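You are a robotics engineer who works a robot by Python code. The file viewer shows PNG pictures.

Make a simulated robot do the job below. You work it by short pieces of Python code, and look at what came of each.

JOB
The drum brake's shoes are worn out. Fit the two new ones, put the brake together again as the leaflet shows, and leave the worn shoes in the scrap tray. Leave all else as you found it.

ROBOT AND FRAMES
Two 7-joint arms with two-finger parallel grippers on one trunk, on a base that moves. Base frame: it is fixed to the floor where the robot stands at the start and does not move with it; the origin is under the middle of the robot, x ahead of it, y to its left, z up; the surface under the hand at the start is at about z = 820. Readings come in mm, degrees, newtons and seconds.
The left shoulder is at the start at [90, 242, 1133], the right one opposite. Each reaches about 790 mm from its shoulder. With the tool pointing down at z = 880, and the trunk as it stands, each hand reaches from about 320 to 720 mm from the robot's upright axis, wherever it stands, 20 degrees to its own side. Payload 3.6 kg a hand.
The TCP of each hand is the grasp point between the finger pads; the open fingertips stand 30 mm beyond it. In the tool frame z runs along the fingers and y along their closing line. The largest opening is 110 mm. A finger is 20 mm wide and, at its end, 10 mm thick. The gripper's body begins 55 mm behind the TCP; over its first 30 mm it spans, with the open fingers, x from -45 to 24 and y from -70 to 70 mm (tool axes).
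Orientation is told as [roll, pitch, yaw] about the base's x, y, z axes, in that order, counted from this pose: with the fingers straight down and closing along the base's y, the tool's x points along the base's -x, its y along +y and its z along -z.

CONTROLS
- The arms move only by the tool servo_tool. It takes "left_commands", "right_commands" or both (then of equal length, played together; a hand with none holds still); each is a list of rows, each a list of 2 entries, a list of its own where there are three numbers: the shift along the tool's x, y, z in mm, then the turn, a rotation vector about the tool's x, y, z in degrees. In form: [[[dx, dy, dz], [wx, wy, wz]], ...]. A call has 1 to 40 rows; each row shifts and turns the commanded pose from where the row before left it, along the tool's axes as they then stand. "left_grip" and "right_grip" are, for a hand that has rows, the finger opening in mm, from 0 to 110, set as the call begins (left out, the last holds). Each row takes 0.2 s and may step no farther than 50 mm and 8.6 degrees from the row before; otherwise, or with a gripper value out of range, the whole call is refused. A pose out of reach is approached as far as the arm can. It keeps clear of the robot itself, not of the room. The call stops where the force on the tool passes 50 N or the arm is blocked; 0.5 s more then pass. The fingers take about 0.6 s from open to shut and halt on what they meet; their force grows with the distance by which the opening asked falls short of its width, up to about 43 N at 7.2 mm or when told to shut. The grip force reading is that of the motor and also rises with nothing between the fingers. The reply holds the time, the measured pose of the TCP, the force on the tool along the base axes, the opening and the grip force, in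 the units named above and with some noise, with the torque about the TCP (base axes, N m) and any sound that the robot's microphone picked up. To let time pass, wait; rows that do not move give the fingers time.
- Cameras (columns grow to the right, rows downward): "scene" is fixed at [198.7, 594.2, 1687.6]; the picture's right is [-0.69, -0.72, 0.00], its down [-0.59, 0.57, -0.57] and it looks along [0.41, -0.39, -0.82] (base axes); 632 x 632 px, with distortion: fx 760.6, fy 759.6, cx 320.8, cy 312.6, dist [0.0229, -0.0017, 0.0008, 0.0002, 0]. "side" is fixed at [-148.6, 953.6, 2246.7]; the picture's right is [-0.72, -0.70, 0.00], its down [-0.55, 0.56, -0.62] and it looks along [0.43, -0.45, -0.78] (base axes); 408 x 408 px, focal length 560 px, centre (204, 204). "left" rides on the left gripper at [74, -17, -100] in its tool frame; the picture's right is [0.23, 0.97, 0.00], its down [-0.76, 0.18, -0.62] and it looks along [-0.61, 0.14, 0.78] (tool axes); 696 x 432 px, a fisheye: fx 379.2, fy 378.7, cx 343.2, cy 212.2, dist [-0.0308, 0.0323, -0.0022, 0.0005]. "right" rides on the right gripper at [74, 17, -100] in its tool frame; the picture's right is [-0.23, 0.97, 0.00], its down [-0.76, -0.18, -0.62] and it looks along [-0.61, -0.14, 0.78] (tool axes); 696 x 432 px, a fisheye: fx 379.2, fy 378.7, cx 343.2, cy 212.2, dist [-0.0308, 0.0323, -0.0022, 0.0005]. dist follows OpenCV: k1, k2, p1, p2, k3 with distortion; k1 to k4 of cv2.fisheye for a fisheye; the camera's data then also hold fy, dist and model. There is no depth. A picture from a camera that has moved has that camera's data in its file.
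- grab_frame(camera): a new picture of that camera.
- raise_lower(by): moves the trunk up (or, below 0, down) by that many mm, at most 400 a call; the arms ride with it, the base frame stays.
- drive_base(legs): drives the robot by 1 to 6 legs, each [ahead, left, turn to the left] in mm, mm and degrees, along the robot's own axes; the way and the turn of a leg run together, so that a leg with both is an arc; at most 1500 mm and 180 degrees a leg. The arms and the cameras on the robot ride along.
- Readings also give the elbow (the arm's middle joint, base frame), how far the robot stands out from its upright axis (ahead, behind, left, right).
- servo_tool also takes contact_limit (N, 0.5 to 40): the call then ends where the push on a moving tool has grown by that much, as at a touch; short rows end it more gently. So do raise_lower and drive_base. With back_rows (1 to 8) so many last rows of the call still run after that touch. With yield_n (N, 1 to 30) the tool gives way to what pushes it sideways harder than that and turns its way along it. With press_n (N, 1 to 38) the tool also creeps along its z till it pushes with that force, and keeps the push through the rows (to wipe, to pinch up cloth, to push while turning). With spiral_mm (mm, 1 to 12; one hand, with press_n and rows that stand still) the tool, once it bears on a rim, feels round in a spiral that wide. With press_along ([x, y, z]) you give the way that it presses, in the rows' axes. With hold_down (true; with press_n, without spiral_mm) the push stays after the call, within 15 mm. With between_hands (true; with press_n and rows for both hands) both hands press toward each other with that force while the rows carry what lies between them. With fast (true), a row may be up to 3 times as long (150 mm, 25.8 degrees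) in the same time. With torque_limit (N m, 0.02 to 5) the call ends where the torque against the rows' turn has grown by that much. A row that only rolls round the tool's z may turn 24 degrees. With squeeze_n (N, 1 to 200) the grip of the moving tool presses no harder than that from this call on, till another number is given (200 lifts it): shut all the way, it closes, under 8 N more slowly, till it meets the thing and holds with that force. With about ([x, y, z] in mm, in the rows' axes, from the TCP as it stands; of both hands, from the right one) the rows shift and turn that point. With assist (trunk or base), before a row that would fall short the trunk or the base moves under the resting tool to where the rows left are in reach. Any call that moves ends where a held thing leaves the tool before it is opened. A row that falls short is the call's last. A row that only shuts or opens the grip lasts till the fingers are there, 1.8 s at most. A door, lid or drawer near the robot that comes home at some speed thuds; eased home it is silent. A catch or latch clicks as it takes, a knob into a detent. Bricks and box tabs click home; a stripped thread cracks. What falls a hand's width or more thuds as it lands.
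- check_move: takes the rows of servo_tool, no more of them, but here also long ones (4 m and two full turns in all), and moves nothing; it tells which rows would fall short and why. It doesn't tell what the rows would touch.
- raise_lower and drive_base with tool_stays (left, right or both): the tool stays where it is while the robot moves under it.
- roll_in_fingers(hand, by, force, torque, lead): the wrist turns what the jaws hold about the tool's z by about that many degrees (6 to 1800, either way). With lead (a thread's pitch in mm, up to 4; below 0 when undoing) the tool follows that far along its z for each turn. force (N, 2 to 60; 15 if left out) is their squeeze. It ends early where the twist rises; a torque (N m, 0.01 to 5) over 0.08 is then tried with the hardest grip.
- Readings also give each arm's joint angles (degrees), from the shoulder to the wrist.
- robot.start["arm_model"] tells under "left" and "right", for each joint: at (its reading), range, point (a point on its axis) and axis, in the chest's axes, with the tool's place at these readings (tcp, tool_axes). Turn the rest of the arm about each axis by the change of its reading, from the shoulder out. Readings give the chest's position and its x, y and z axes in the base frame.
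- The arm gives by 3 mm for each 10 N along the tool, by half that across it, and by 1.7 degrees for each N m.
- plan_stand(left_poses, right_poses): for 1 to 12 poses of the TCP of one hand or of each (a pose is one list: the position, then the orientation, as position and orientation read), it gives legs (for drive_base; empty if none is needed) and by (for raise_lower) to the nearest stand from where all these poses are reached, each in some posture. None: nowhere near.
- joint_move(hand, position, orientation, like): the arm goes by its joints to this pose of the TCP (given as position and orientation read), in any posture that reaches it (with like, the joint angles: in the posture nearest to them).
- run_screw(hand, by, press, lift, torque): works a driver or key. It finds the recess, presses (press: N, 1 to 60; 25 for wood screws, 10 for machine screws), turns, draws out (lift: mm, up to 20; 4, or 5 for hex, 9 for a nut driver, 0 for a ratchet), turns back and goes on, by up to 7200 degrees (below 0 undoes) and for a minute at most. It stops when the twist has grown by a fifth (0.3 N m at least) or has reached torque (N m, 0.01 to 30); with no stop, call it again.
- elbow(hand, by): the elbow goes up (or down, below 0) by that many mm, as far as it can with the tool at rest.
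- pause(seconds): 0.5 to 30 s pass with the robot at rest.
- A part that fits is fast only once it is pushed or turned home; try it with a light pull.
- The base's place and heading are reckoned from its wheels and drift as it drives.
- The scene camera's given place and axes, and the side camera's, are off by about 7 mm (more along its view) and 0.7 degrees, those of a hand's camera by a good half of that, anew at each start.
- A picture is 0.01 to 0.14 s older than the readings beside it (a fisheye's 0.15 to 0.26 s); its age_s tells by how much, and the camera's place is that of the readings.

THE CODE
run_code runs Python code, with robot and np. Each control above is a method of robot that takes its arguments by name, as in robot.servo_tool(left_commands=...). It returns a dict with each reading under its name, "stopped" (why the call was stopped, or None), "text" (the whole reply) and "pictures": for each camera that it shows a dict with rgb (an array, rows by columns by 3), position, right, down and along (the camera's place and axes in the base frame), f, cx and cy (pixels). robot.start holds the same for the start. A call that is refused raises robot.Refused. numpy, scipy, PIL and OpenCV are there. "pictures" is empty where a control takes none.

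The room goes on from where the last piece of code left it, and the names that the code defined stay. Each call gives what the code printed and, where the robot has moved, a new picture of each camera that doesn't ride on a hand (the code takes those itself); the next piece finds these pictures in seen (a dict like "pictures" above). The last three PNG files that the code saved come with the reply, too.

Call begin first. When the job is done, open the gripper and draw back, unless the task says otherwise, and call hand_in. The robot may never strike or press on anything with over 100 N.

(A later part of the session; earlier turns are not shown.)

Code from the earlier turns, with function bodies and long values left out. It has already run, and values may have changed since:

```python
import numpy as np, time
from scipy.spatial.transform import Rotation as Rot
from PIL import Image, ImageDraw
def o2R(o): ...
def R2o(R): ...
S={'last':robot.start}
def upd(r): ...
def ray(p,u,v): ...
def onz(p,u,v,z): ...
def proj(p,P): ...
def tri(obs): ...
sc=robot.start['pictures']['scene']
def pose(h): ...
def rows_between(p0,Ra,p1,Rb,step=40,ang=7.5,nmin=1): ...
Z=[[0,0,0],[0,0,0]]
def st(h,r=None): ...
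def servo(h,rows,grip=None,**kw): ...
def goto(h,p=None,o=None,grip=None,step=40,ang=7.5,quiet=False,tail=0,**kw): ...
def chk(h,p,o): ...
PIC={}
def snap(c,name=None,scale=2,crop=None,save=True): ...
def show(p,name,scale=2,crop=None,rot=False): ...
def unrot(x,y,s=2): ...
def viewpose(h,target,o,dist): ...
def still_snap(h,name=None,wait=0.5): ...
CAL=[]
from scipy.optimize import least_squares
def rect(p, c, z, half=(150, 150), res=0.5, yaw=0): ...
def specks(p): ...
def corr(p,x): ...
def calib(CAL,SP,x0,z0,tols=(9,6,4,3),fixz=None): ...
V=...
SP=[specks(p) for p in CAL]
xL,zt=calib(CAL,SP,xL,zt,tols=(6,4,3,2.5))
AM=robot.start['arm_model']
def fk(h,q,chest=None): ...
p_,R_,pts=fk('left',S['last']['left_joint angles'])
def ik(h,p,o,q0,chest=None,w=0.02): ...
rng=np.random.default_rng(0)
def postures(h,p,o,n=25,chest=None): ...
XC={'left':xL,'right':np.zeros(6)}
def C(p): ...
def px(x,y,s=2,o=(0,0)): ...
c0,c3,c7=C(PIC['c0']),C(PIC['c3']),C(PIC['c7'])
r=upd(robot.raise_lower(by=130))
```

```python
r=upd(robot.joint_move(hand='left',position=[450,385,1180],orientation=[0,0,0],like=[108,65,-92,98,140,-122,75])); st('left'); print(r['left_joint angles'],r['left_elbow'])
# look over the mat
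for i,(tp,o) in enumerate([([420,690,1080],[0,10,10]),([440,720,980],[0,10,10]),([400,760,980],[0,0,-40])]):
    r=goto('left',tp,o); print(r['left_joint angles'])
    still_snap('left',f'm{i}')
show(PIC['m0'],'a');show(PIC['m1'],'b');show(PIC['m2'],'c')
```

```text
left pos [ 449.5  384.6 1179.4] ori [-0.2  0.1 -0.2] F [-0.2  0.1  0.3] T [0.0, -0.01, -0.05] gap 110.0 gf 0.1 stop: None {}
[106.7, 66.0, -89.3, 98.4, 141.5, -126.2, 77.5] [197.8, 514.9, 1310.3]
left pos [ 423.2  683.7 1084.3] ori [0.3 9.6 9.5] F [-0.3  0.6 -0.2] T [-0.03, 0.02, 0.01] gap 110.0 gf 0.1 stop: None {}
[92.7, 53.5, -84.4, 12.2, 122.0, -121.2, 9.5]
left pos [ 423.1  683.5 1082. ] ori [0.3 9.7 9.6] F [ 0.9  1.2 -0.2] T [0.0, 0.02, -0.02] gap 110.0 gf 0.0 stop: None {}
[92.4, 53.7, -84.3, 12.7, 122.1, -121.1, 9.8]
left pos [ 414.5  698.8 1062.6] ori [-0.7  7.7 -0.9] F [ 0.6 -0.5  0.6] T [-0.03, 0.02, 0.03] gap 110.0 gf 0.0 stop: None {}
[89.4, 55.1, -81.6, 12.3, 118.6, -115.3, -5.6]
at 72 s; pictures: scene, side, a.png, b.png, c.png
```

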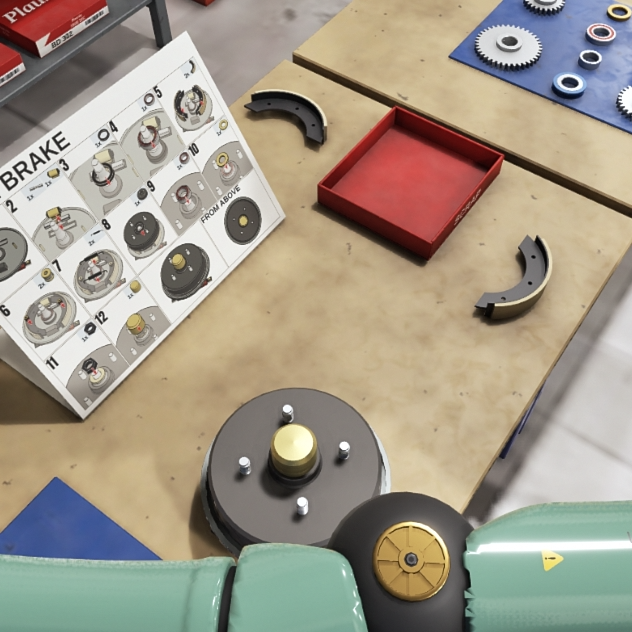

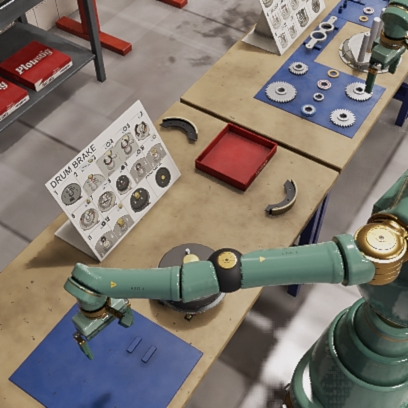

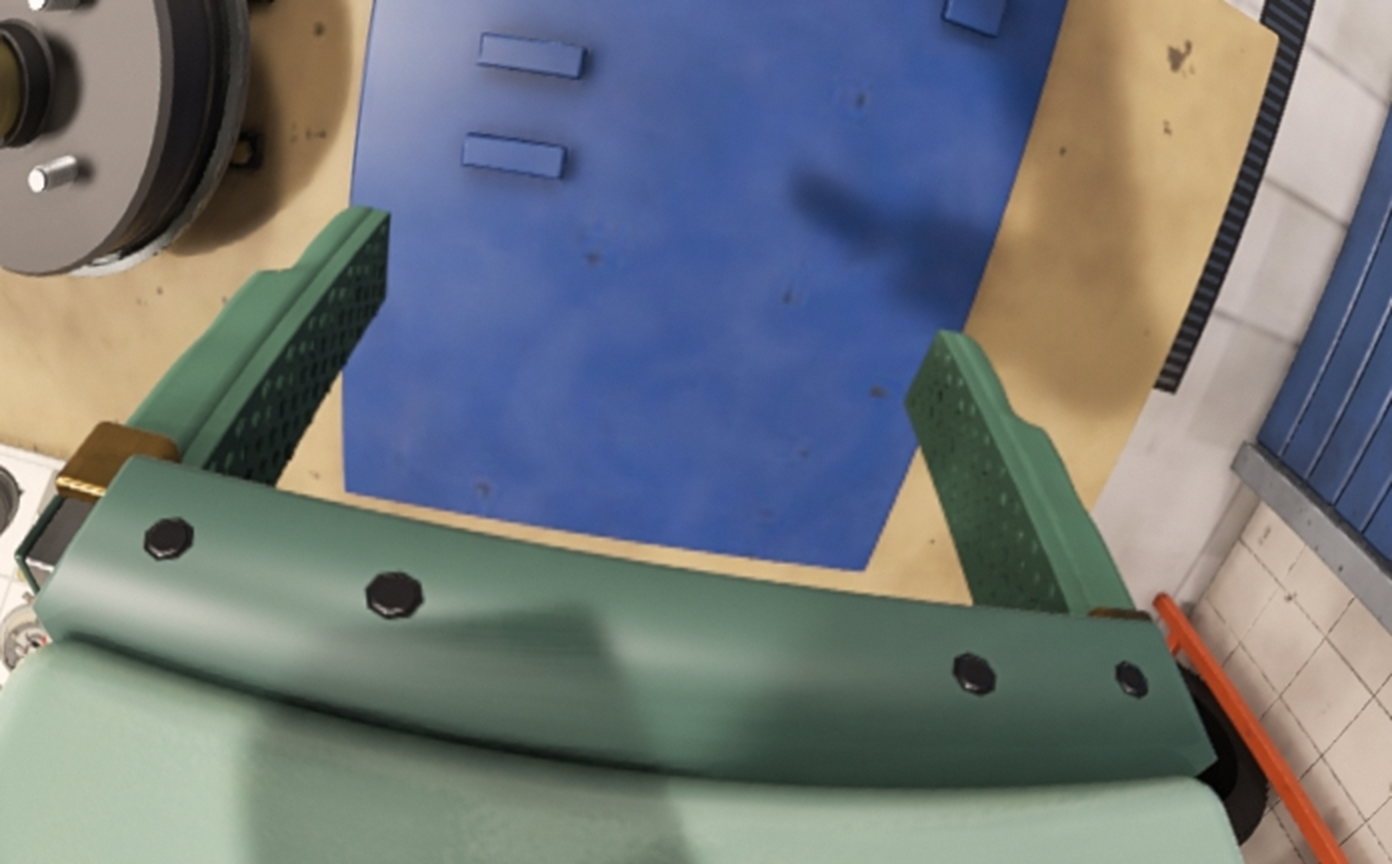

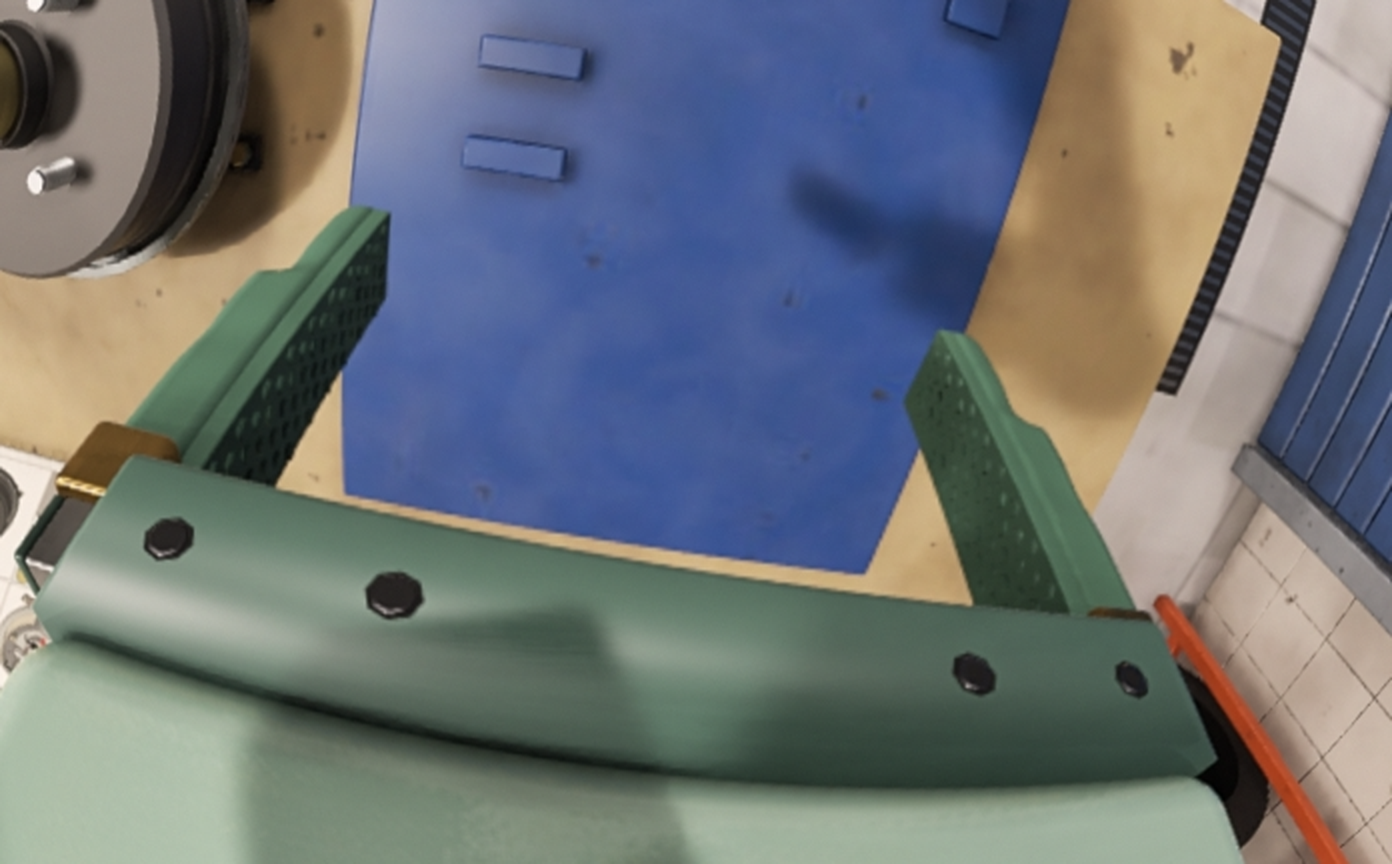

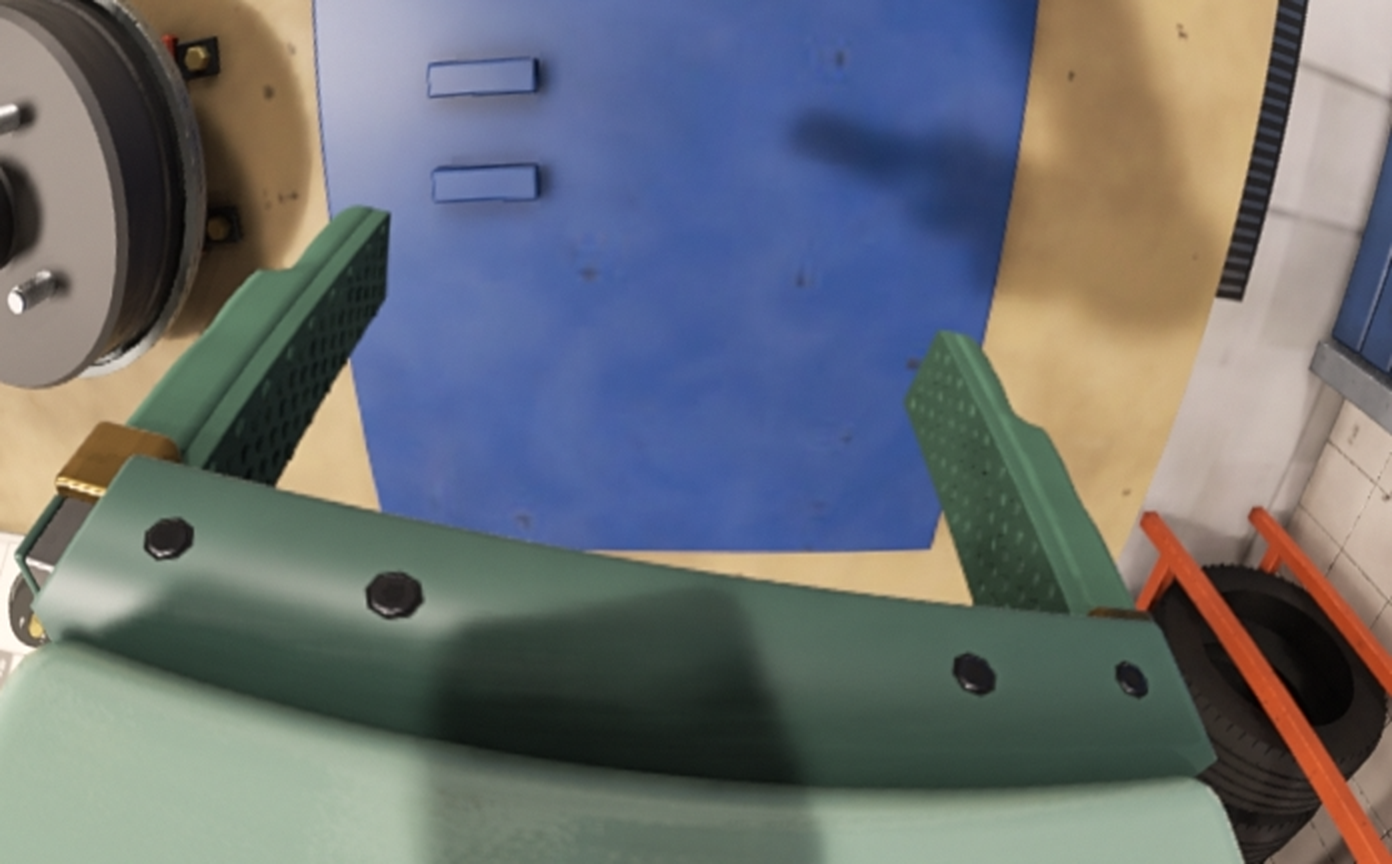

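```python
goto('left',[400,500,1130],[0,0,0])
# speck map
from scipy.cluster.hierarchy import fclusterdata
ZT=819.1
pts=np.array([(i,*onz(C(p),u,v,ZT)[:2],np.linalg.norm(onz(C(p),u,v,ZT)-p['position'])) for i,p in enumerate(CAL) for u,v,_ in SP[i]])
lab=fclusterdata(pts[:,1:3],3.5,criterion='distance',method='average')
MAP=np.array([np.average(pts[lab==l,1:3],axis=0,weights=pts[lab==l,3]**-4) for l in np.unique(lab) if (lab==l).sum()>=3])
print(len(MAP)); print(MAP.round(0).tolist())
m0,m2=C(PIC['m0']),C(PIC['m2'])
for a,b in [((481,34),(428,64)),((585,46),(534,58)),((579,77),(535,91)),((478,65),(430,96)),((464,133),(433,168)),((565,147),(535,164)),((560,178),(535,198)),((461,164),(434,201))]:
    print(onz(m0,*px(*a),829),onz(m2,*px(*b),829))
print(onz(m0,*px(345,490),821),onz(m0,*px(865,571),821),onz(m0,*px(970,20),825))
for n,(u,v) in dict(a=(478,307),b=(535,236),c=(247,105),d=(322,143)).items(): print(n,onz(sc,u,v,840))
def reach(h,p,o,chest,q0=[60,60,-64,93,100,-95,57]):
    q,e,m=ik(h,np.array(p,float),o,np.array(q0,float),chest); print(p,o,q.round(0),'err',round(e,1),'margin',round(m))
for by,cx,cz,pt in [(130,52,1200,8.3),(160,52,1200,8.3),(160,70,1137,11.3)]:
    ch=(np.array([cx-0.195*by,by,cz]),Rot.from_euler('y',pt,degrees=True).as_matrix()); print(ch[0])
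    for P in [[460,385,900],[460,385,1060],[385,620,860],[480,720,920],[330,750,860],[500,130,920]]: reach('left',P,[0,0,0],ch)
```

```text
left pos [ 399.7  497.8 1131.9] ori [ 0.6  0.  -0.1] F [ 0.5 -0.8  0.2] T [0.06, -0.01, -0.04] gap 110.0 gf 0.0 stop: None {}
47
[[683.0, 235.0], [681.0, 79.0], [695.0, 67.0], [691.0, 69.0], [688.0, 72.0], [796.0, 66.0], [414.0, 138.0], [410.0, 132.0], [449.0, 170.0], [397.0, 232.0], [403.0, 201.0], [506.0, 129.0], [523.0, 129.0], [580.0, 161.0], [563.0, 152.0], [568.0, 150.0], [518.0, 167.0], [551.0, 193.0], [544.0, 183.0], [496.0, 235.0], [468.0, 234.0], [473.0, 231.0], [543.0, 272.0], [528.0, 47.0], [531.0, 50.0], [557.0, -76.0], [310.0, 428.0], [311.0, 382.0], [355.0, 285.0], [393.0, 511.0], [272.0, 502.0], [580.0, 360.0], [597.0, 354.0], [578.0, 480.0], [561.0, 530.0], [711.0, 627.0], [674.0, 558.0], [735.0, 553.0], [696.0, 403.0], [674.0, 459.0], [691.0, 503.0], [700.0, 511.0], [696.0, 714.0], [659.0, 800.0], [713.0, 783.0], [806.0, 719.0], [231.0, 920.0]]
[394.74 585.08 829.  ] [393.07 585.41 829.  ]
[383.83 633.9  829.  ] [383.54 633.3  829.  ]
[398.87 636.97 829.  ] [398.4  636.61 829.  ]
[409.49 589.16 829.  ] [407.8  588.72 829.  ]
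[443.38 594.2  829.  ] [441.58 595.05 829.  ]
[433.27 643.42 829.  ] [431.96 642.73 829.  ]
[448.59 646.72 829.  ] [447.98 645.5  829.  ]
[458.6  597.92 829.  ] [457.5  597.59 829.  ]
[677.43 580.   821.  ] [612.89 914.74 821.  ] [288.88 798.27 825.  ]
a [479.88  27.9  840.  ]
b [ 503.49 -129.8   840.  ]
c [1010.37  -14.42  840.  ]
d [858.23 -41.59 840.  ]
[  26.65  130.   1200.  ]
[460, 385, 900] [0, 0, 0] [  78.   49.  -82.  101.  108. -102.   83.] err 0.0 margin 43
[460, 385, 1060] [0, 0, 0] [ 108.   51.  -93.  104.  134. -113.   90.] err 0.0 margin 30
[385, 620, 860] [0, 0, 0] [ 44.  77. -53.  96. 104. -88.  42.] err 0.0 margin 48
[480, 720, 920] [0, 0, 0] [  67.   60.  -52.   53.  107. -108.   22.] err 0.0 margin 51
[330, 750, 860] [0, 0, 0] [  7.  86. -21.  81. 112. -79.  14.] err 0.0 margin 52
[500, 130, 920] [0, 0, 0] [  85.    6.  -86.   71.  110. -107.   99.] err 0.0 margin 29
[  20.8  160.  1200. ]
[460, 385, 900] [0, 0, 0] [  79.   45.  -84.   99.  108. -103.   86.] err 0.0 margin 45
[460, 385, 1060] [0, 0, 0] [ 108.   46.  -94.  102.  134. -112.   92.] err 0.0 margin 30
[385, 620, 860] [0, 0, 0] [ 48.  75. -58.  99. 103. -90.  48.] err 0.0 margin 45
[480, 720, 920] [0, 0, 0] [  68.   61.  -57.   59.  109. -107.   28.] err 0.0 margin 55
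[330, 750, 860] [0, 0, 0] [ 12.  87. -27.  87. 110. -78.  20.] err 0.0 margin 54
[500, 130, 920] [0, 0, 0] [  84.    0.  -84.   63.  109. -108.   97.] err 0.0 margin 23
[  38.8  160.  1137. ]
[460, 385, 900] [0, 0, 0] [  94.   48.  -89.  107.  118. -106.   92.] err 0.0 margin 37
[460, 385, 1060] [0, 0, 0] [ 122.   47.  -96.  103.  145. -117.   96.] err 0.0 margin 19
[385, 620, 860] [0, 0, 0] [ 58.  83. -59. 108. 111. -97.  53.] err 0.0 margin 36
[480, 720, 920] [0, 0, 0] [  83.   69.  -68.   68.  119. -113.   35.] err 0.0 margin 45
[330, 750, 860] [0, 0, 0] [ 47.  97. -58.  95. 117. -81.  22.] err 0.0 margin 47
[500, 130, 920] [0, 0, 0] [  97.    3.  -88.   72.  121. -110.  105.] err 0.0 margin 26
at 74 s; pictures: scene, side
```

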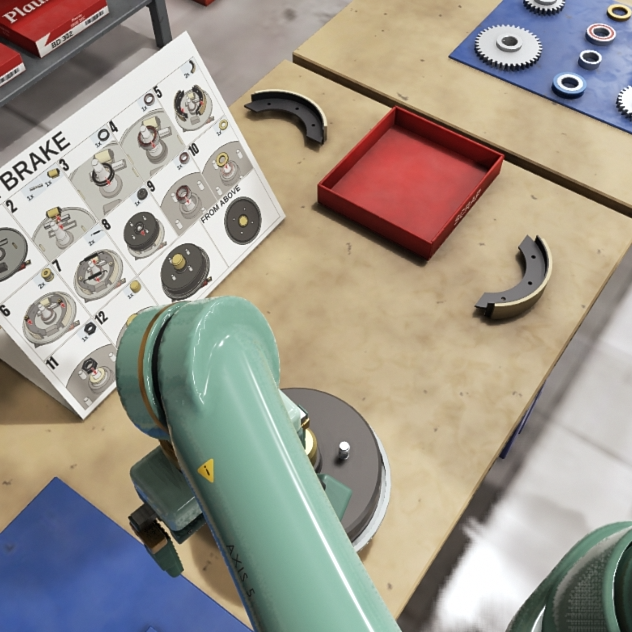

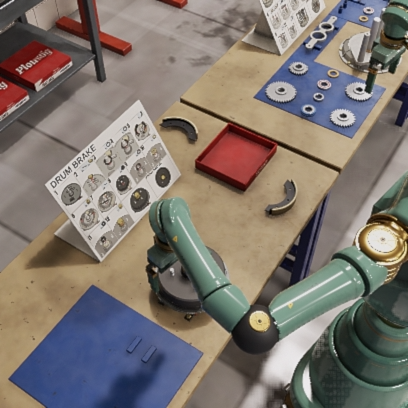

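```python
goto('left',[440,260,1180],[0,0,0],quiet=True)
r=upd(robot.drive_base(legs=[[-25,130,0]])); print(r['stopped'],r['robot x, y, heading'])
r=upd(robot.raise_lower(by=-70)); print(r['stopped'],r['chest position'])
# frame: map = Rw @ reckoned + tw
W={'R':np.eye(3),'t':np.zeros(3)}
def pose(h):
    r=S['last']; return W['R']@np.array(r[h+'_position'],float)+W['t'],W['R']@o2R(r[h+'_orientation'])
def st(h,r=None):
    r=r or S['last']; p=W['R']@np.array(r[h+'_position'],float)+W['t']; o=R2o(W['R']@o2R(r[h+'_orientation']))
    ex={k:r[k] for k in r if k not in robot.start and 'allow' not in k}
    print(h,'pos',p.round(1),'ori',o.round(1),'F',(W['R']@np.array(r[h+'_ft_force'])).round(1),'T',r[h+'_torque'],'gap',r[h+'_finger_gap'],'gf',r[h+'_grasp_force'],'stop:',r.get('stopped'),ex if ex else '')
def still_snap(h,name=None,wait=0.5):
    r0=upd(robot.pause(seconds=wait))
    p=dict(robot.grab_frame(camera=h)['pictures'][h])
    p['tcp'],p['R']=pose(h); p['hand']=h; p['W']=(W['R'].copy(),W['t'].copy()); p['gap']=r0[h+'_finger_gap']
    if name: PIC[name]=p
    return p
def C(p,Wx=None):
    q=corr(p,XC[p['hand']]); Rw,tw=Wx or p.get('W',(np.eye(3),np.zeros(3)))
    q['position']=Rw@q['position']+tw
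    for k in ('right','down','along'): q[k]=Rw@q[k]
    return q
def reloc(pics,apply=True,tol=12):
    X=[];D=[]
    for p in pics:
        q=C(p,(W['R'],W['t']))
        for u,v,_ in specks(p):
            x=onz(q,u,v,ZT); d=np.linalg.norm(x-q['position'])
            if d<420: X.append(x[:2]); D.append(d)
    X=np.array(X); D=np.array(D); best=(0,None); c=X.mean(0)
    def tf(w): 
        a=np.radians(w[2]); return (X-c)@np.array([[np.cos(a),np.sin(a)],[-np.sin(a),np.cos(a)]])+c+w[:2]
    for a in np.arange(-2,2.01,0.25):
        Y=tf([0,0,a]); df=MAP[None]-Y[:,None]; cand=df[np.linalg.norm(df,axis=2)<tol]
        for t in cand:
            s=np.exp(-(np.linalg.norm(df-t,axis=2).min(1)/1.5)**2).sum()
            if s>best[0]: best=(s,np.r_[t,a])
    w=best[1]
    for it in range(3):
        dd=np.linalg.norm(MAP[None]-tf(w)[:,None],axis=2); j=dd.argmin(1); m=dd.min(1)<2.5
        s=least_squares(lambda w:((tf(w)-MAP[j])[m]*(250/D[m,None])**2).ravel(),w,loss='soft_l1',f_scale=0.4); w=s.x
    print('reloc',w,'at',c,'n',m.sum(),'of',len(X),'rms',np.sqrt(np.mean(s.fun**2)).round(2))
    if apply:
        Rz=Rot.from_euler('z',w[2],degrees=True).as_matrix(); c3=np.r_[c,0]
        W['t']=Rz@(W['t']-c3)+c3+np.r_[w[:2],0]; W['R']=Rz@W['R']
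        for p in pics: p['W']=(W['R'].copy(),W['t'].copy())
    return w
ps=[]
for tp,o in [([500,200,1000],[0,0,0]),([520,480,1030],[0,0,0]),([460,385,1060],[0,10,-60])]:
    goto('left',pose('left')[0]*[1,1,0]+[0,0,1060],quiet=True); goto('left',[tp[0],tp[1],1060],o,quiet=True)
    goto('left',tp,o); ps.append(still_snap('left'))
reloc(ps)
show(ps[-1],'a')
```

```text
None [-21.6, 130.7, -0.1]
None [24.0, 129.4, 1203.0]
left pos [ 502.1  199.3 1001.7] ori [0.2 0.  0.1] F [ 0.4 -0.1 -0.7] T [-0.02, 0.01, -0.01] gap 110.0 gf 0.1 stop: None 
left pos [ 518.6  481.6 1028. ] ori [0.  0.  0.1] F [ 0.7 -0.3 -0.3] T [0.01, 0.0, -0.01] gap 110.0 gf 0.0 stop: None 
left pos [ 458.4  384.4 1059.1] ori [  0.   10.2 -60. ] F [-0.8  0.5 -0.4] T [0.02, 0.02, 0.03] gap 110.0 gf 0.0 stop: None 
reloc [ 0.43 -1.16 -0.2 ] at [584.32 345.36] n 17 of 22 rms 0.29
at 92 s; pictures: scene, side, a.png
```

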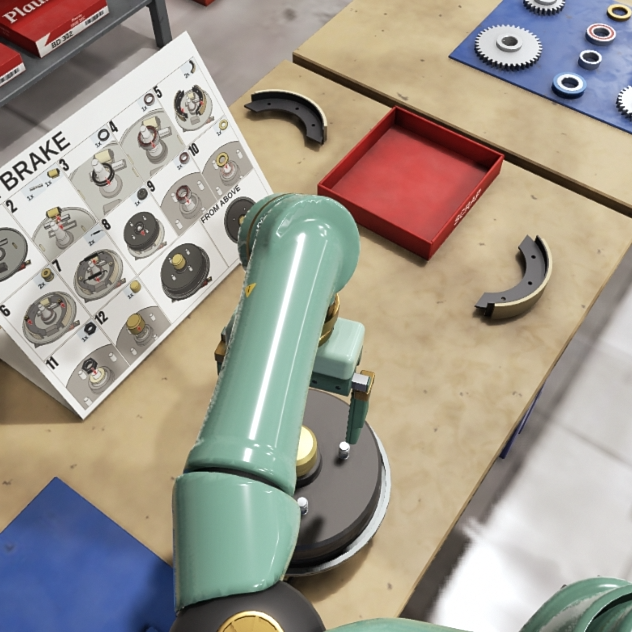

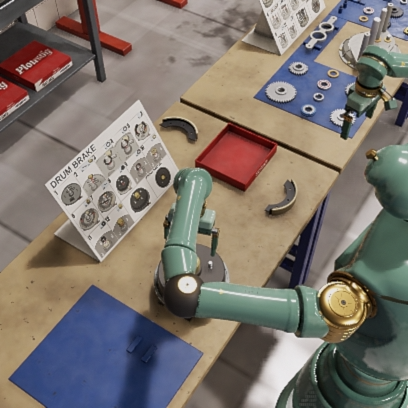

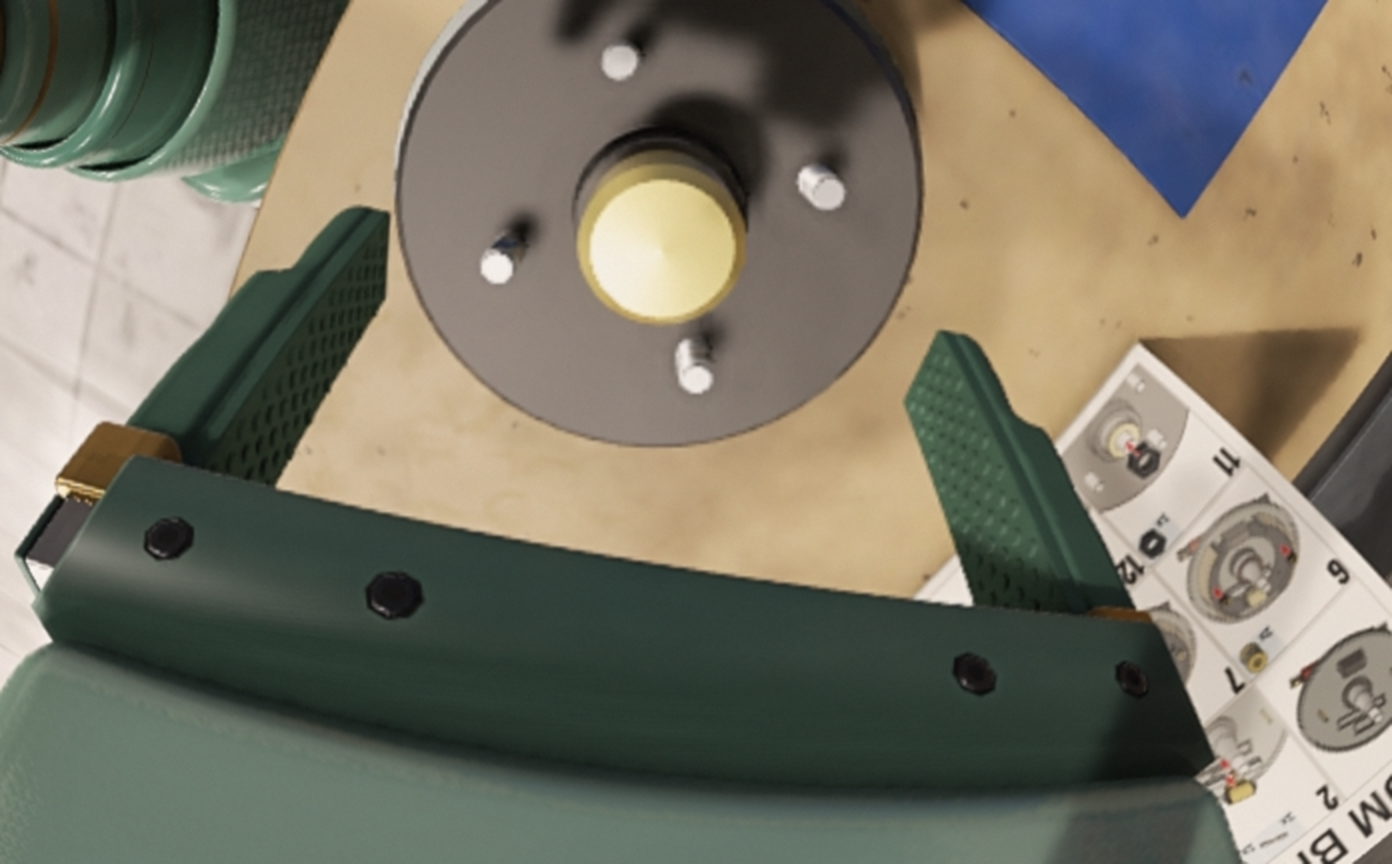

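```python
def circ(c,r,z,n=90):
    a=np.linspace(0,2*np.pi,n); return np.c_[c[0]+r*np.cos(a),c[1]+r*np.sin(a),np.full(n,z)]
def over(p,name,curves=(),center=None,half=70,scale=6,pts=(),gamma=1,crop=None):
    q=C(p) if 'hand' in p else p
    if crop is None:
        u,v=proj(q,center)[0]; crop=(int(u-half*1.3),int(v-half),int(u+half*1.3),int(v+half))
    a=q['rgb'] if gamma==1 else (255*(q['rgb']/255.)**gamma).astype(np.uint8)
    im=Image.fromarray(a).crop(crop); im=im.resize((im.width*scale,im.height*scale),Image.BICUBIC); d=ImageDraw.Draw(im)
    cols=['red','lime','cyan','magenta','orange','white']
    for i,cv in enumerate(curves):
        uv=(proj(q,cv)-crop[:2]+.5)*scale-.5
        for x,y in uv: d.ellipse([x-1,y-1,x+1,y+1],fill=cols[i%6])
    for i,P in enumerate(pts):
        x,y=(proj(q,P)[0]-crop[:2]+.5)*scale-.5; d.line([x-7,y,x+7,y],fill=cols[i%6]); d.line([x,y-7,x,y+7],fill=cols[i%6])
    if name: im.save(name+'.png')
    S.setdefault('ov',{})[name]=(q,crop,scale)
    return im
def pk(name,x,y):
    q,crop,s=S['ov'][name]; return (q,*px(x,y,s,crop[:2]))
H=np.array([459.7,384.6])
cv_=[circ(H,22,965.4),circ(H,24.5,962),circ(H,24.5,932),circ(H,29,930),circ(H,29,917),circ(H,100,917)]
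over(PIC['c0'],'a',cv_,[*H,930],half=90,scale=5)
over(PIC['m2'],'b',cv_,crop=(0,0,150,200),scale=5)
over(ps[0],'c',cv_,[*H,920],half=120,scale=4)
```

```text
at 92 s; pictures: a.png, b.png, c.png
```

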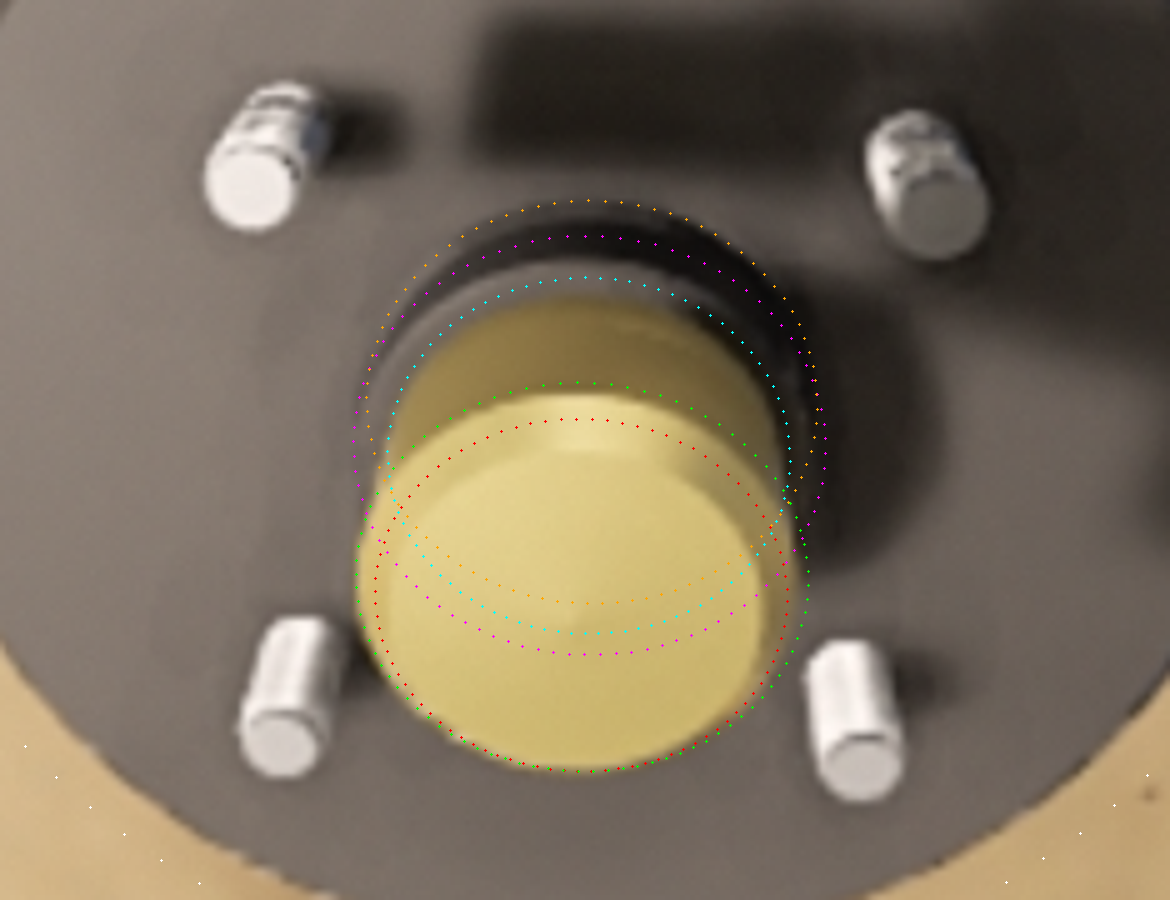

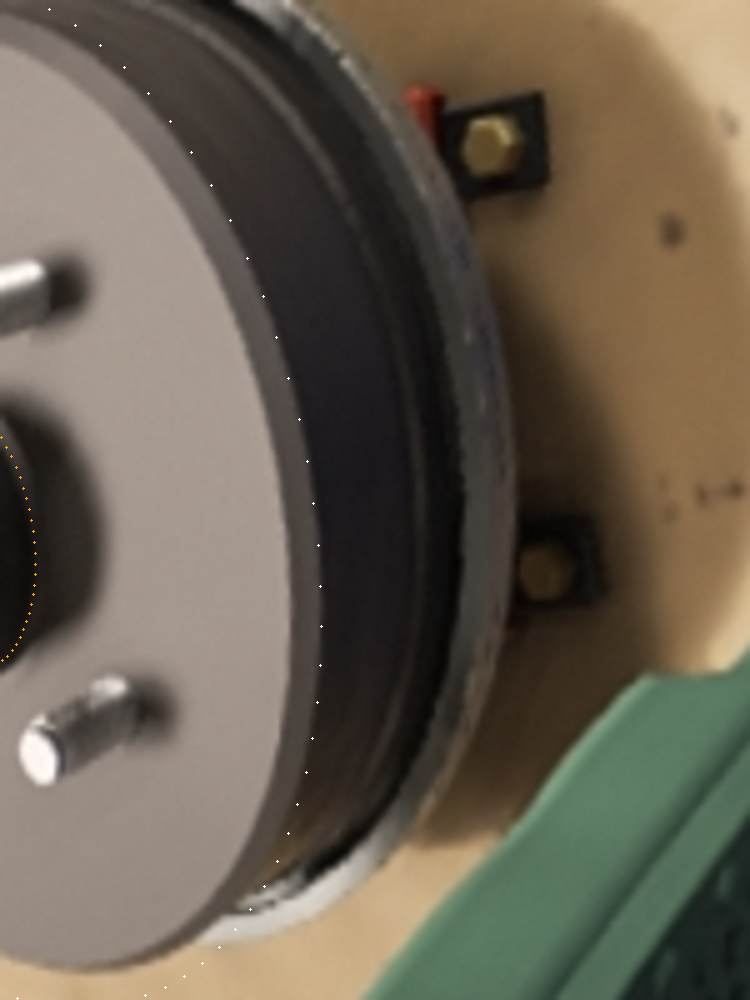

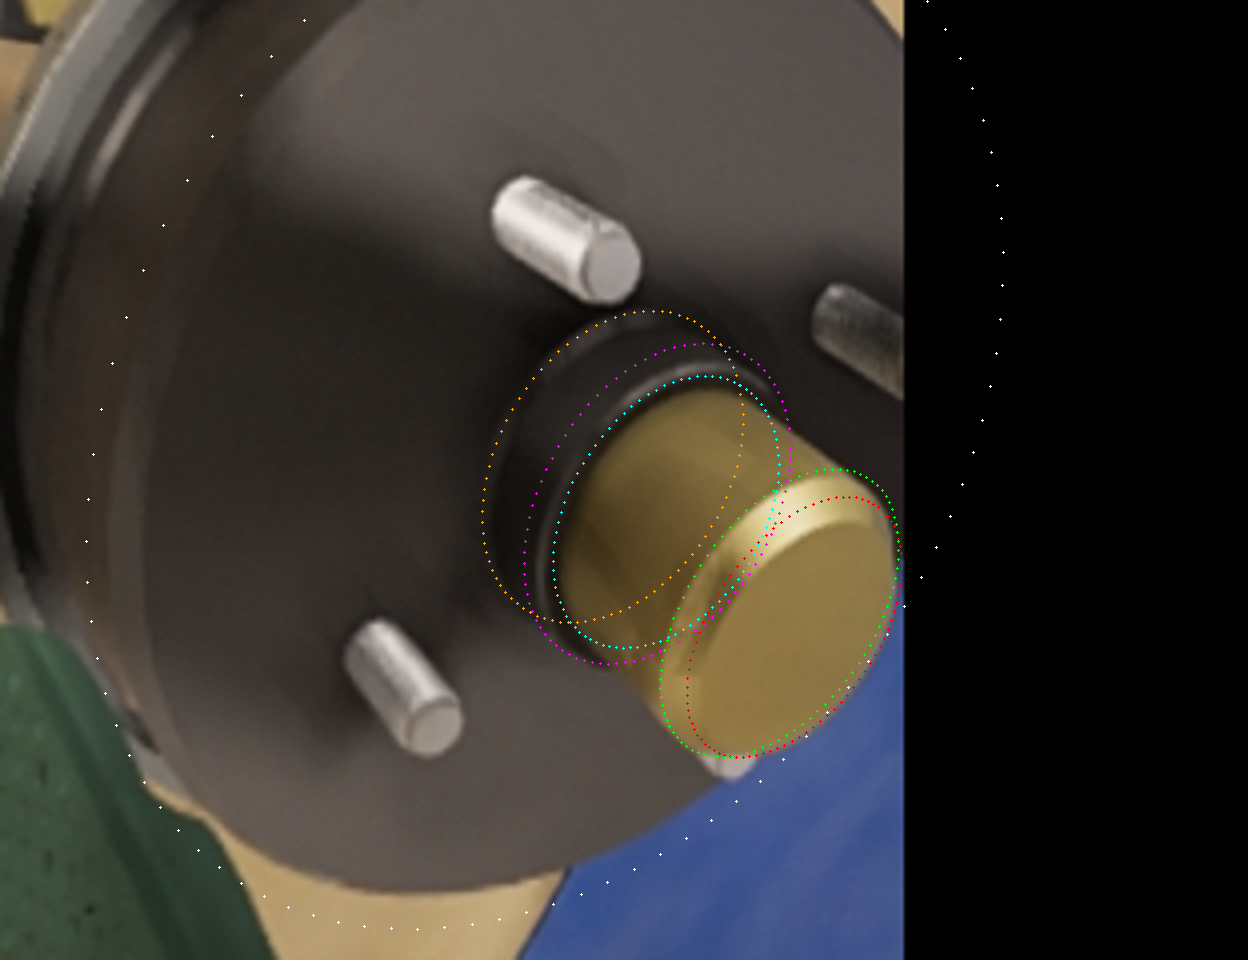

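```python
def fine(h,p,o,grip=None,tol=0.25,n=4,quiet=False,**kw):
    Rb=np.array(o) if np.shape(o)==(3,3) else o2R(o); p=np.array(p,float)
    r=goto(h,p,Rb,grip,quiet=True,**kw)
    for i in range(n):
        if r['stopped']: break
        a,Ra=pose(h); e=np.linalg.norm(a-p); ea=np.degrees(Rot.from_matrix(Ra.T@Rb).magnitude())
        if e<tol and ea<0.25: break
        if e>8: print('!! far off',a-p); break
        r=goto(h,p,Rb,quiet=True,tail=1)
    if not quiet: st(h)
    return r
def down(h,d,lim=4,step=4,**kw):
    p,R=pose(h); n=int(np.ceil(abs(d)/step))
    r=servo(h,[[(R.T@[0,0,-d/n]).tolist(),[0,0,0]]]*n,contact_limit=lim,**kw); st(h); return r
def rel(h,d,step=20,grip=None,quiet=False,tail=0,**kw):
    p,R=pose(h); d=np.array(d,float); n=max(1,int(np.ceil(np.linalg.norm(d)/step)))
    r=servo(h,[[(R.T@d/n).tolist(),[0,0,0]]]*n+[Z]*tail,grip,**kw)
    if not quiet or r['stopped']: st(h)
    return r
def grip(h,g,n=1,**kw):
    r=servo(h,[Z]*n,g,**kw); st(h); return r
def force(h,t=0.6):
    r=upd(robot.pause(seconds=t)); st(h); return W['R']@np.array(r[h+'_ft_force'])
L='left'
goto(L,[520,620,1040],[0,0,11],grip=0)
r=goto(L,[520,620,880],[0,0,11])
for i in range(4): goto(L,[520,620,880],[0,0,11],tail=1)
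p=still_snap(L,'shut'); show(p,'a',4,crop=(220,60,480,280))
r=down(L,35,3,3); print(r['text'])
force(L)
```

```text
left pos [ 519.3  623.7 1039.6] ori [-0.3  0.3 10.8] F [-0.5 -0.9  0.1] T [0.01, -0.01, 0.01] gap 0.0 gf 33.5 stop: None 
left pos [520.7 616.4 880.6] ori [ 0.1 -0.1 10.9] F [-0.6  0.3 -0.9] T [0.0, 0.0, 0.0] gap 0.0 gf 33.2 stop: None 
left pos [520.7 621.6 880.6] ori [-0.3 -0.3 11.4] F [ 0.2  0.6 -1. ] T [0.0, 0.03, -0.03] gap 0.0 gf 33.5 stop: None 
left pos [521.  621.5 879. ] ori [ 0.  -0.1 10.7] F [-0.3 -0.1 -0.9] T [-0.01, 0.01, -0.03] gap 0.0 gf 33.2 stop: None 
left pos [519.5 618.2 880.7] ori [ 0.1 -0.1 10.8] F [-0.1 -0.8  0.4] T [0.0, -0.01, 0.02] gap 0.0 gf 33.7 stop: None 
left pos [519.3 620.7 878.9] ori [ 0.2 -0.1 11.4] F [-0.3  0.1  0.7] T [-0.02, -0.04, 0.02] gap 0.0 gf 33.5 stop: None 
left pos [518.8 618.5 855. ] ori [ 0.2 -0.1 11.4] F [ 0.5  0.3 -0.3] T [0.02, -0.01, -0.03] gap 0.0 gf 33.3 stop: stopped in row 10 (left hand): the force on the tool changed by as much as was asked; the commanded pose now lies on the row's line, as far along as the tool got {'stopped in row 10 (left hand)': "the force on the tool changed by as much as was asked; the commanded pose now lies on the row's line, as far along as the tool got"}
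t: 101.0
left_position: [517.4, 619.4, 855.0]
left_orientation: [0.2, -0.1, 11.6]
left_ft_force: [0.5, 0.3, -0.3]
left_torque: [0.02, -0.01, -0.03]
left_finger_gap: 0.0
left_grasp_force: 33.3
left_joint angles: [80.0, 53.9, -90.8, 56.6, 114.1, -85.0, 39.3]
left_elbow: [241.8, 604.7, 1136.3]
right_position: [352.9, -171.5, 1180.5]
right_orientation: [0.0, -0.1, -0.2]
right_ft_force: [0.1, 0.3, 0.5]
right_torque: [0.02, -0.02, 0.0]
right_finger_gap: 109.9
right_grasp_force: 0.0
right_joint angles: [132.7, 64.9, -97.3, 118.3, -113.1, 131.5, -172.4]
right_elbow: [173.8, -383.0, 1288.4]
left joints allow a turn about the tool's z of: [210.0, -140.0]
trunk travel left (down, up): [-316.0, 448.0]
robot x, y, heading: [-21.5, 130.3, -0.1]
stands out: [595.0, 297.0, 552.0, 579.0]
chest position: [24.0, 129.2, 1203.1]
chest axes: [[0.9909, -0.0039, -0.1342], [0.0039, 1.0, 0.0], [0.1342, -0.0006, 0.991]]
stopped in row 10 (left hand): the force on the tool changed by as much as was asked; the commanded pose now lies on the row's line, as far along as the tool got
left pos [518.3 620.7 855.3] ori [ 0.2 -0.1 11.4] F [-0.  -0.2  0.7] T [0.0, -0.02, 0.01] gap 0.0 gf 33.1 stop: None {'left_mean force': [-0.42, 0.2, 0.67], 'right_mean force': [-0.15, 0.34, 0.1]}
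at 102 s; pictures: scene, side, a.png
```

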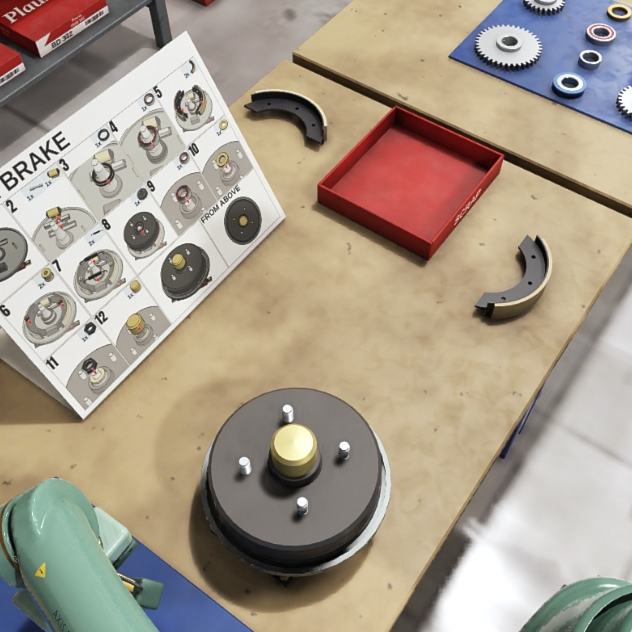

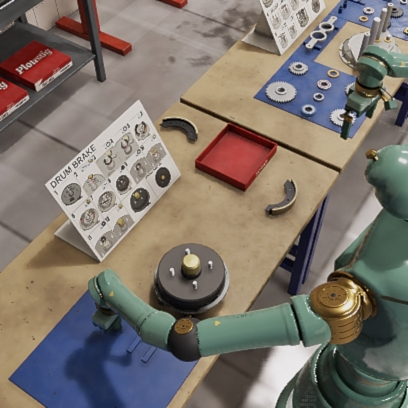

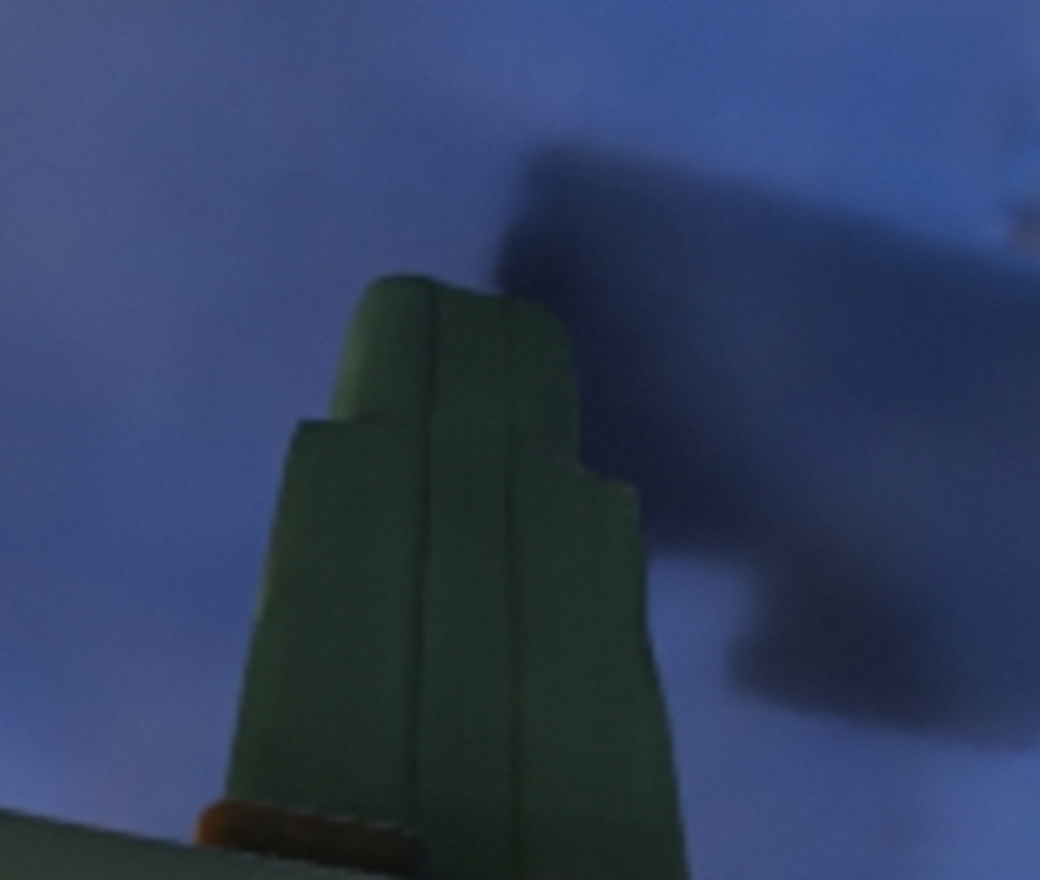

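```python
def st(h,r=None):
    r=r or S['last']; p=W['R']@np.array(r[h+'_position'],float)+W['t']; o=R2o(W['R']@o2R(r[h+'_orientation']))
    ex={k:r[k] for k in r if k not in robot.start and 'allow' not in k and 'mean force' not in k and not k.startswith('stopped')}
    F=r.get(h+'_mean force',r[h+'_ft_force'])
    print(h[0],'t%.0f'%r['t'],'pos',p.round(1),'ori',o.round(1),'Fm' if h+'_mean force' in r else 'F',(W['R']@np.array(F)).round(1),'T',r[h+'_torque'],'gap',r[h+'_finger_gap'],'gf',r[h+'_grasp_force'],('STOP: '+r['stopped'][:90]) if r.get('stopped') else '',ex if ex else '')
for i in range(3): force(L,0.5)
rel(L,[0,0,10])
for i in range(4): force(L,0.5)
rel(L,[0,30,10])
for i in range(4): force(L,0.5)
rel(L,[0,0.5,0]); force(L,0.5); force(L,0.5)
rel(L,[0,-0.5,0]); force(L,0.5); force(L,0.5)
rel(L,[0.5,0,0]); force(L,0.5); force(L,0.5)
r=down(L,30,6,2); force(L); force(L)
```

```text
l t102 pos [518.3 620.7 855.3] ori [ 0.2 -0.1 11.4] Fm [-0.3  0.2  0.4] T [-0.01, -0.01, -0.03] gap 0.0 gf 33.2  
l t103 pos [518.3 620.7 855.3] ori [ 0.2 -0.1 11.4] Fm [0.2 0.2 0.5] T [0.0, 0.01, 0.01] gap 0.0 gf 33.4  
l t103 pos [518.3 620.6 855.3] ori [ 0.2 -0.1 11.4] Fm [-0.3  0.2  0.6] T [0.03, 0.03, -0.01] gap 0.0 gf 33.1  
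l t104 pos [520.2 619.4 864.8] ori [ 0.2 -0.1 11.4] F [ 0.5 -1.  -0.2] T [-0.01, 0.01, 0.05] gap 0.0 gf 34.1  
l t104 pos [520.3 619.6 864.5] ori [ 0.2 -0.1 11.4] Fm [ 0.1 -0.3 -0.2] T [0.02, 0.01, 0.02] gap 0.0 gf 33.0  
l t105 pos [520.3 619.6 864.4] ori [ 0.2 -0.1 11.4] Fm [ 0.1 -0.2 -0.2] T [-0.01, 0.02, 0.01] gap 0.0 gf 33.0  
l t105 pos [520.3 619.6 864.4] ori [ 0.2 -0.1 11.4] Fm [ 0.2 -0.1  0.4] T [-0.02, 0.01, 0.02] gap 0.0 gf 33.2  
l t106 pos [520.3 619.6 864.5] ori [ 0.2 -0.1 11.4] Fm [ 0.3 -0.1  0.2] T [0.0, -0.02, -0.01] gap 0.0 gf 33.0  
l t107 pos [517.6 649.7 876.6] ori [ 0.1 -0.1 11.4] F [-0.6 -0.1 -0.2] T [0.0, -0.03, -0.02] gap 0.0 gf 33.0  
l t107 pos [517.9 650.  877. ] ori [ 0.2 -0.1 11.4] Fm [ 0.2  0.2 -0.1] T [0.0, -0.04, 0.06] gap 0.0 gf 33.4  
l t108 pos [518.  649.9 877. ] ori [ 0.2 -0.1 11.4] Fm [-0.   0.2  0. ] T [0.01, 0.0, 0.01] gap 0.0 gf 33.8  
l t108 pos [518.  649.8 876.9] ori [ 0.2 -0.1 11.4] Fm [ 0.1  0.1 -0.3] T [0.02, 0.02, -0.01] gap 0.0 gf 33.6  
l t109 pos [518.  649.8 876.9] ori [ 0.2 -0.1 11.4] Fm [ 0.1 -0.1  0.1] T [-0.01, 0.02, 0.0] gap 0.0 gf 33.4  
l t109 pos [519.2 650.9 875.2] ori [ 0.2 -0.1 11.4] F [ 0.4 -0.7  0.1] T [0.03, 0.01, 0.05] gap 0.0 gf 32.8  
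l t110 pos [519.2 651.  875.4] ori [ 0.2 -0.1 11.4] Fm [ 0.2 -0.2  0.4] T [0.0, -0.02, 0.04] gap 0.0 gf 33.0  
l t110 pos [519.2 651.  875.3] ori [ 0.2 -0.1 11.4] Fm [-0.2  0.1 -0.2] T [0.03, -0.03, 0.02] gap 0.0 gf 33.2  
l t111 pos [520.  651.  875.9] ori [ 0.2 -0.1 11.4] F [ 0.3  1.1 -0.1] T [0.0, 0.03, 0.03] gap 0.0 gf 33.5  
l t111 pos [520.  650.9 875.9] ori [ 0.2 -0.1 11.4] Fm [ 0.1 -0.4 -0.2] T [0.04, -0.01, -0.01] gap 0.0 gf 33.0  
l t112 pos [520.  650.9 875.9] ori [ 0.2 -0.1 11.4] Fm [ 0.1 -0.7 -0. ] T [0.04, 0.0, -0.03] gap 0.0 gf 32.8  
l t112 pos [519.9 650.9 875.5] ori [ 0.2 -0.1 11.4] F [-0.4  0.8  0.2] T [0.03, 0.0, -0.02] gap 0.0 gf 33.6  
l t113 pos [519.9 650.7 875.5] ori [ 0.2 -0.1 11.4] Fm [ 0.2 -0.1 -0.2] T [-0.01, -0.02, 0.0] gap 0.0 gf 33.6  
l t114 pos [519.9 650.7 875.5] ori [ 0.2 -0.1 11.4] Fm [-0.1  0.1 -0.2] T [-0.03, -0.02, -0.01] gap 0.0 gf 33.1  
l t117 pos [519.3 650.7 854.3] ori [ 0.2  0.  11.4] F [-1.3 -0.6  1.9] T [-0.02, 0.05, 0.01] gap 0.0 gf 33.8 STOP: stopped in row 13 (left hand): the force on the tool changed by as much as was asked; the  
l t117 pos [519.4 650.7 854.3] ori [ 0.2  0.  11.4] Fm [-1.3 -0.1  1.6] T [-0.01, 0.02, -0.01] gap 0.0 gf 33.2  
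l t118 pos [519.4 650.7 854.3] ori [ 0.2  0.  11.4] Fm [-1.  -0.   1.2] T [-0.02, 0.05, 0.02] gap 0.0 gf 33.3
at 118 s; pictures: scene, side
```

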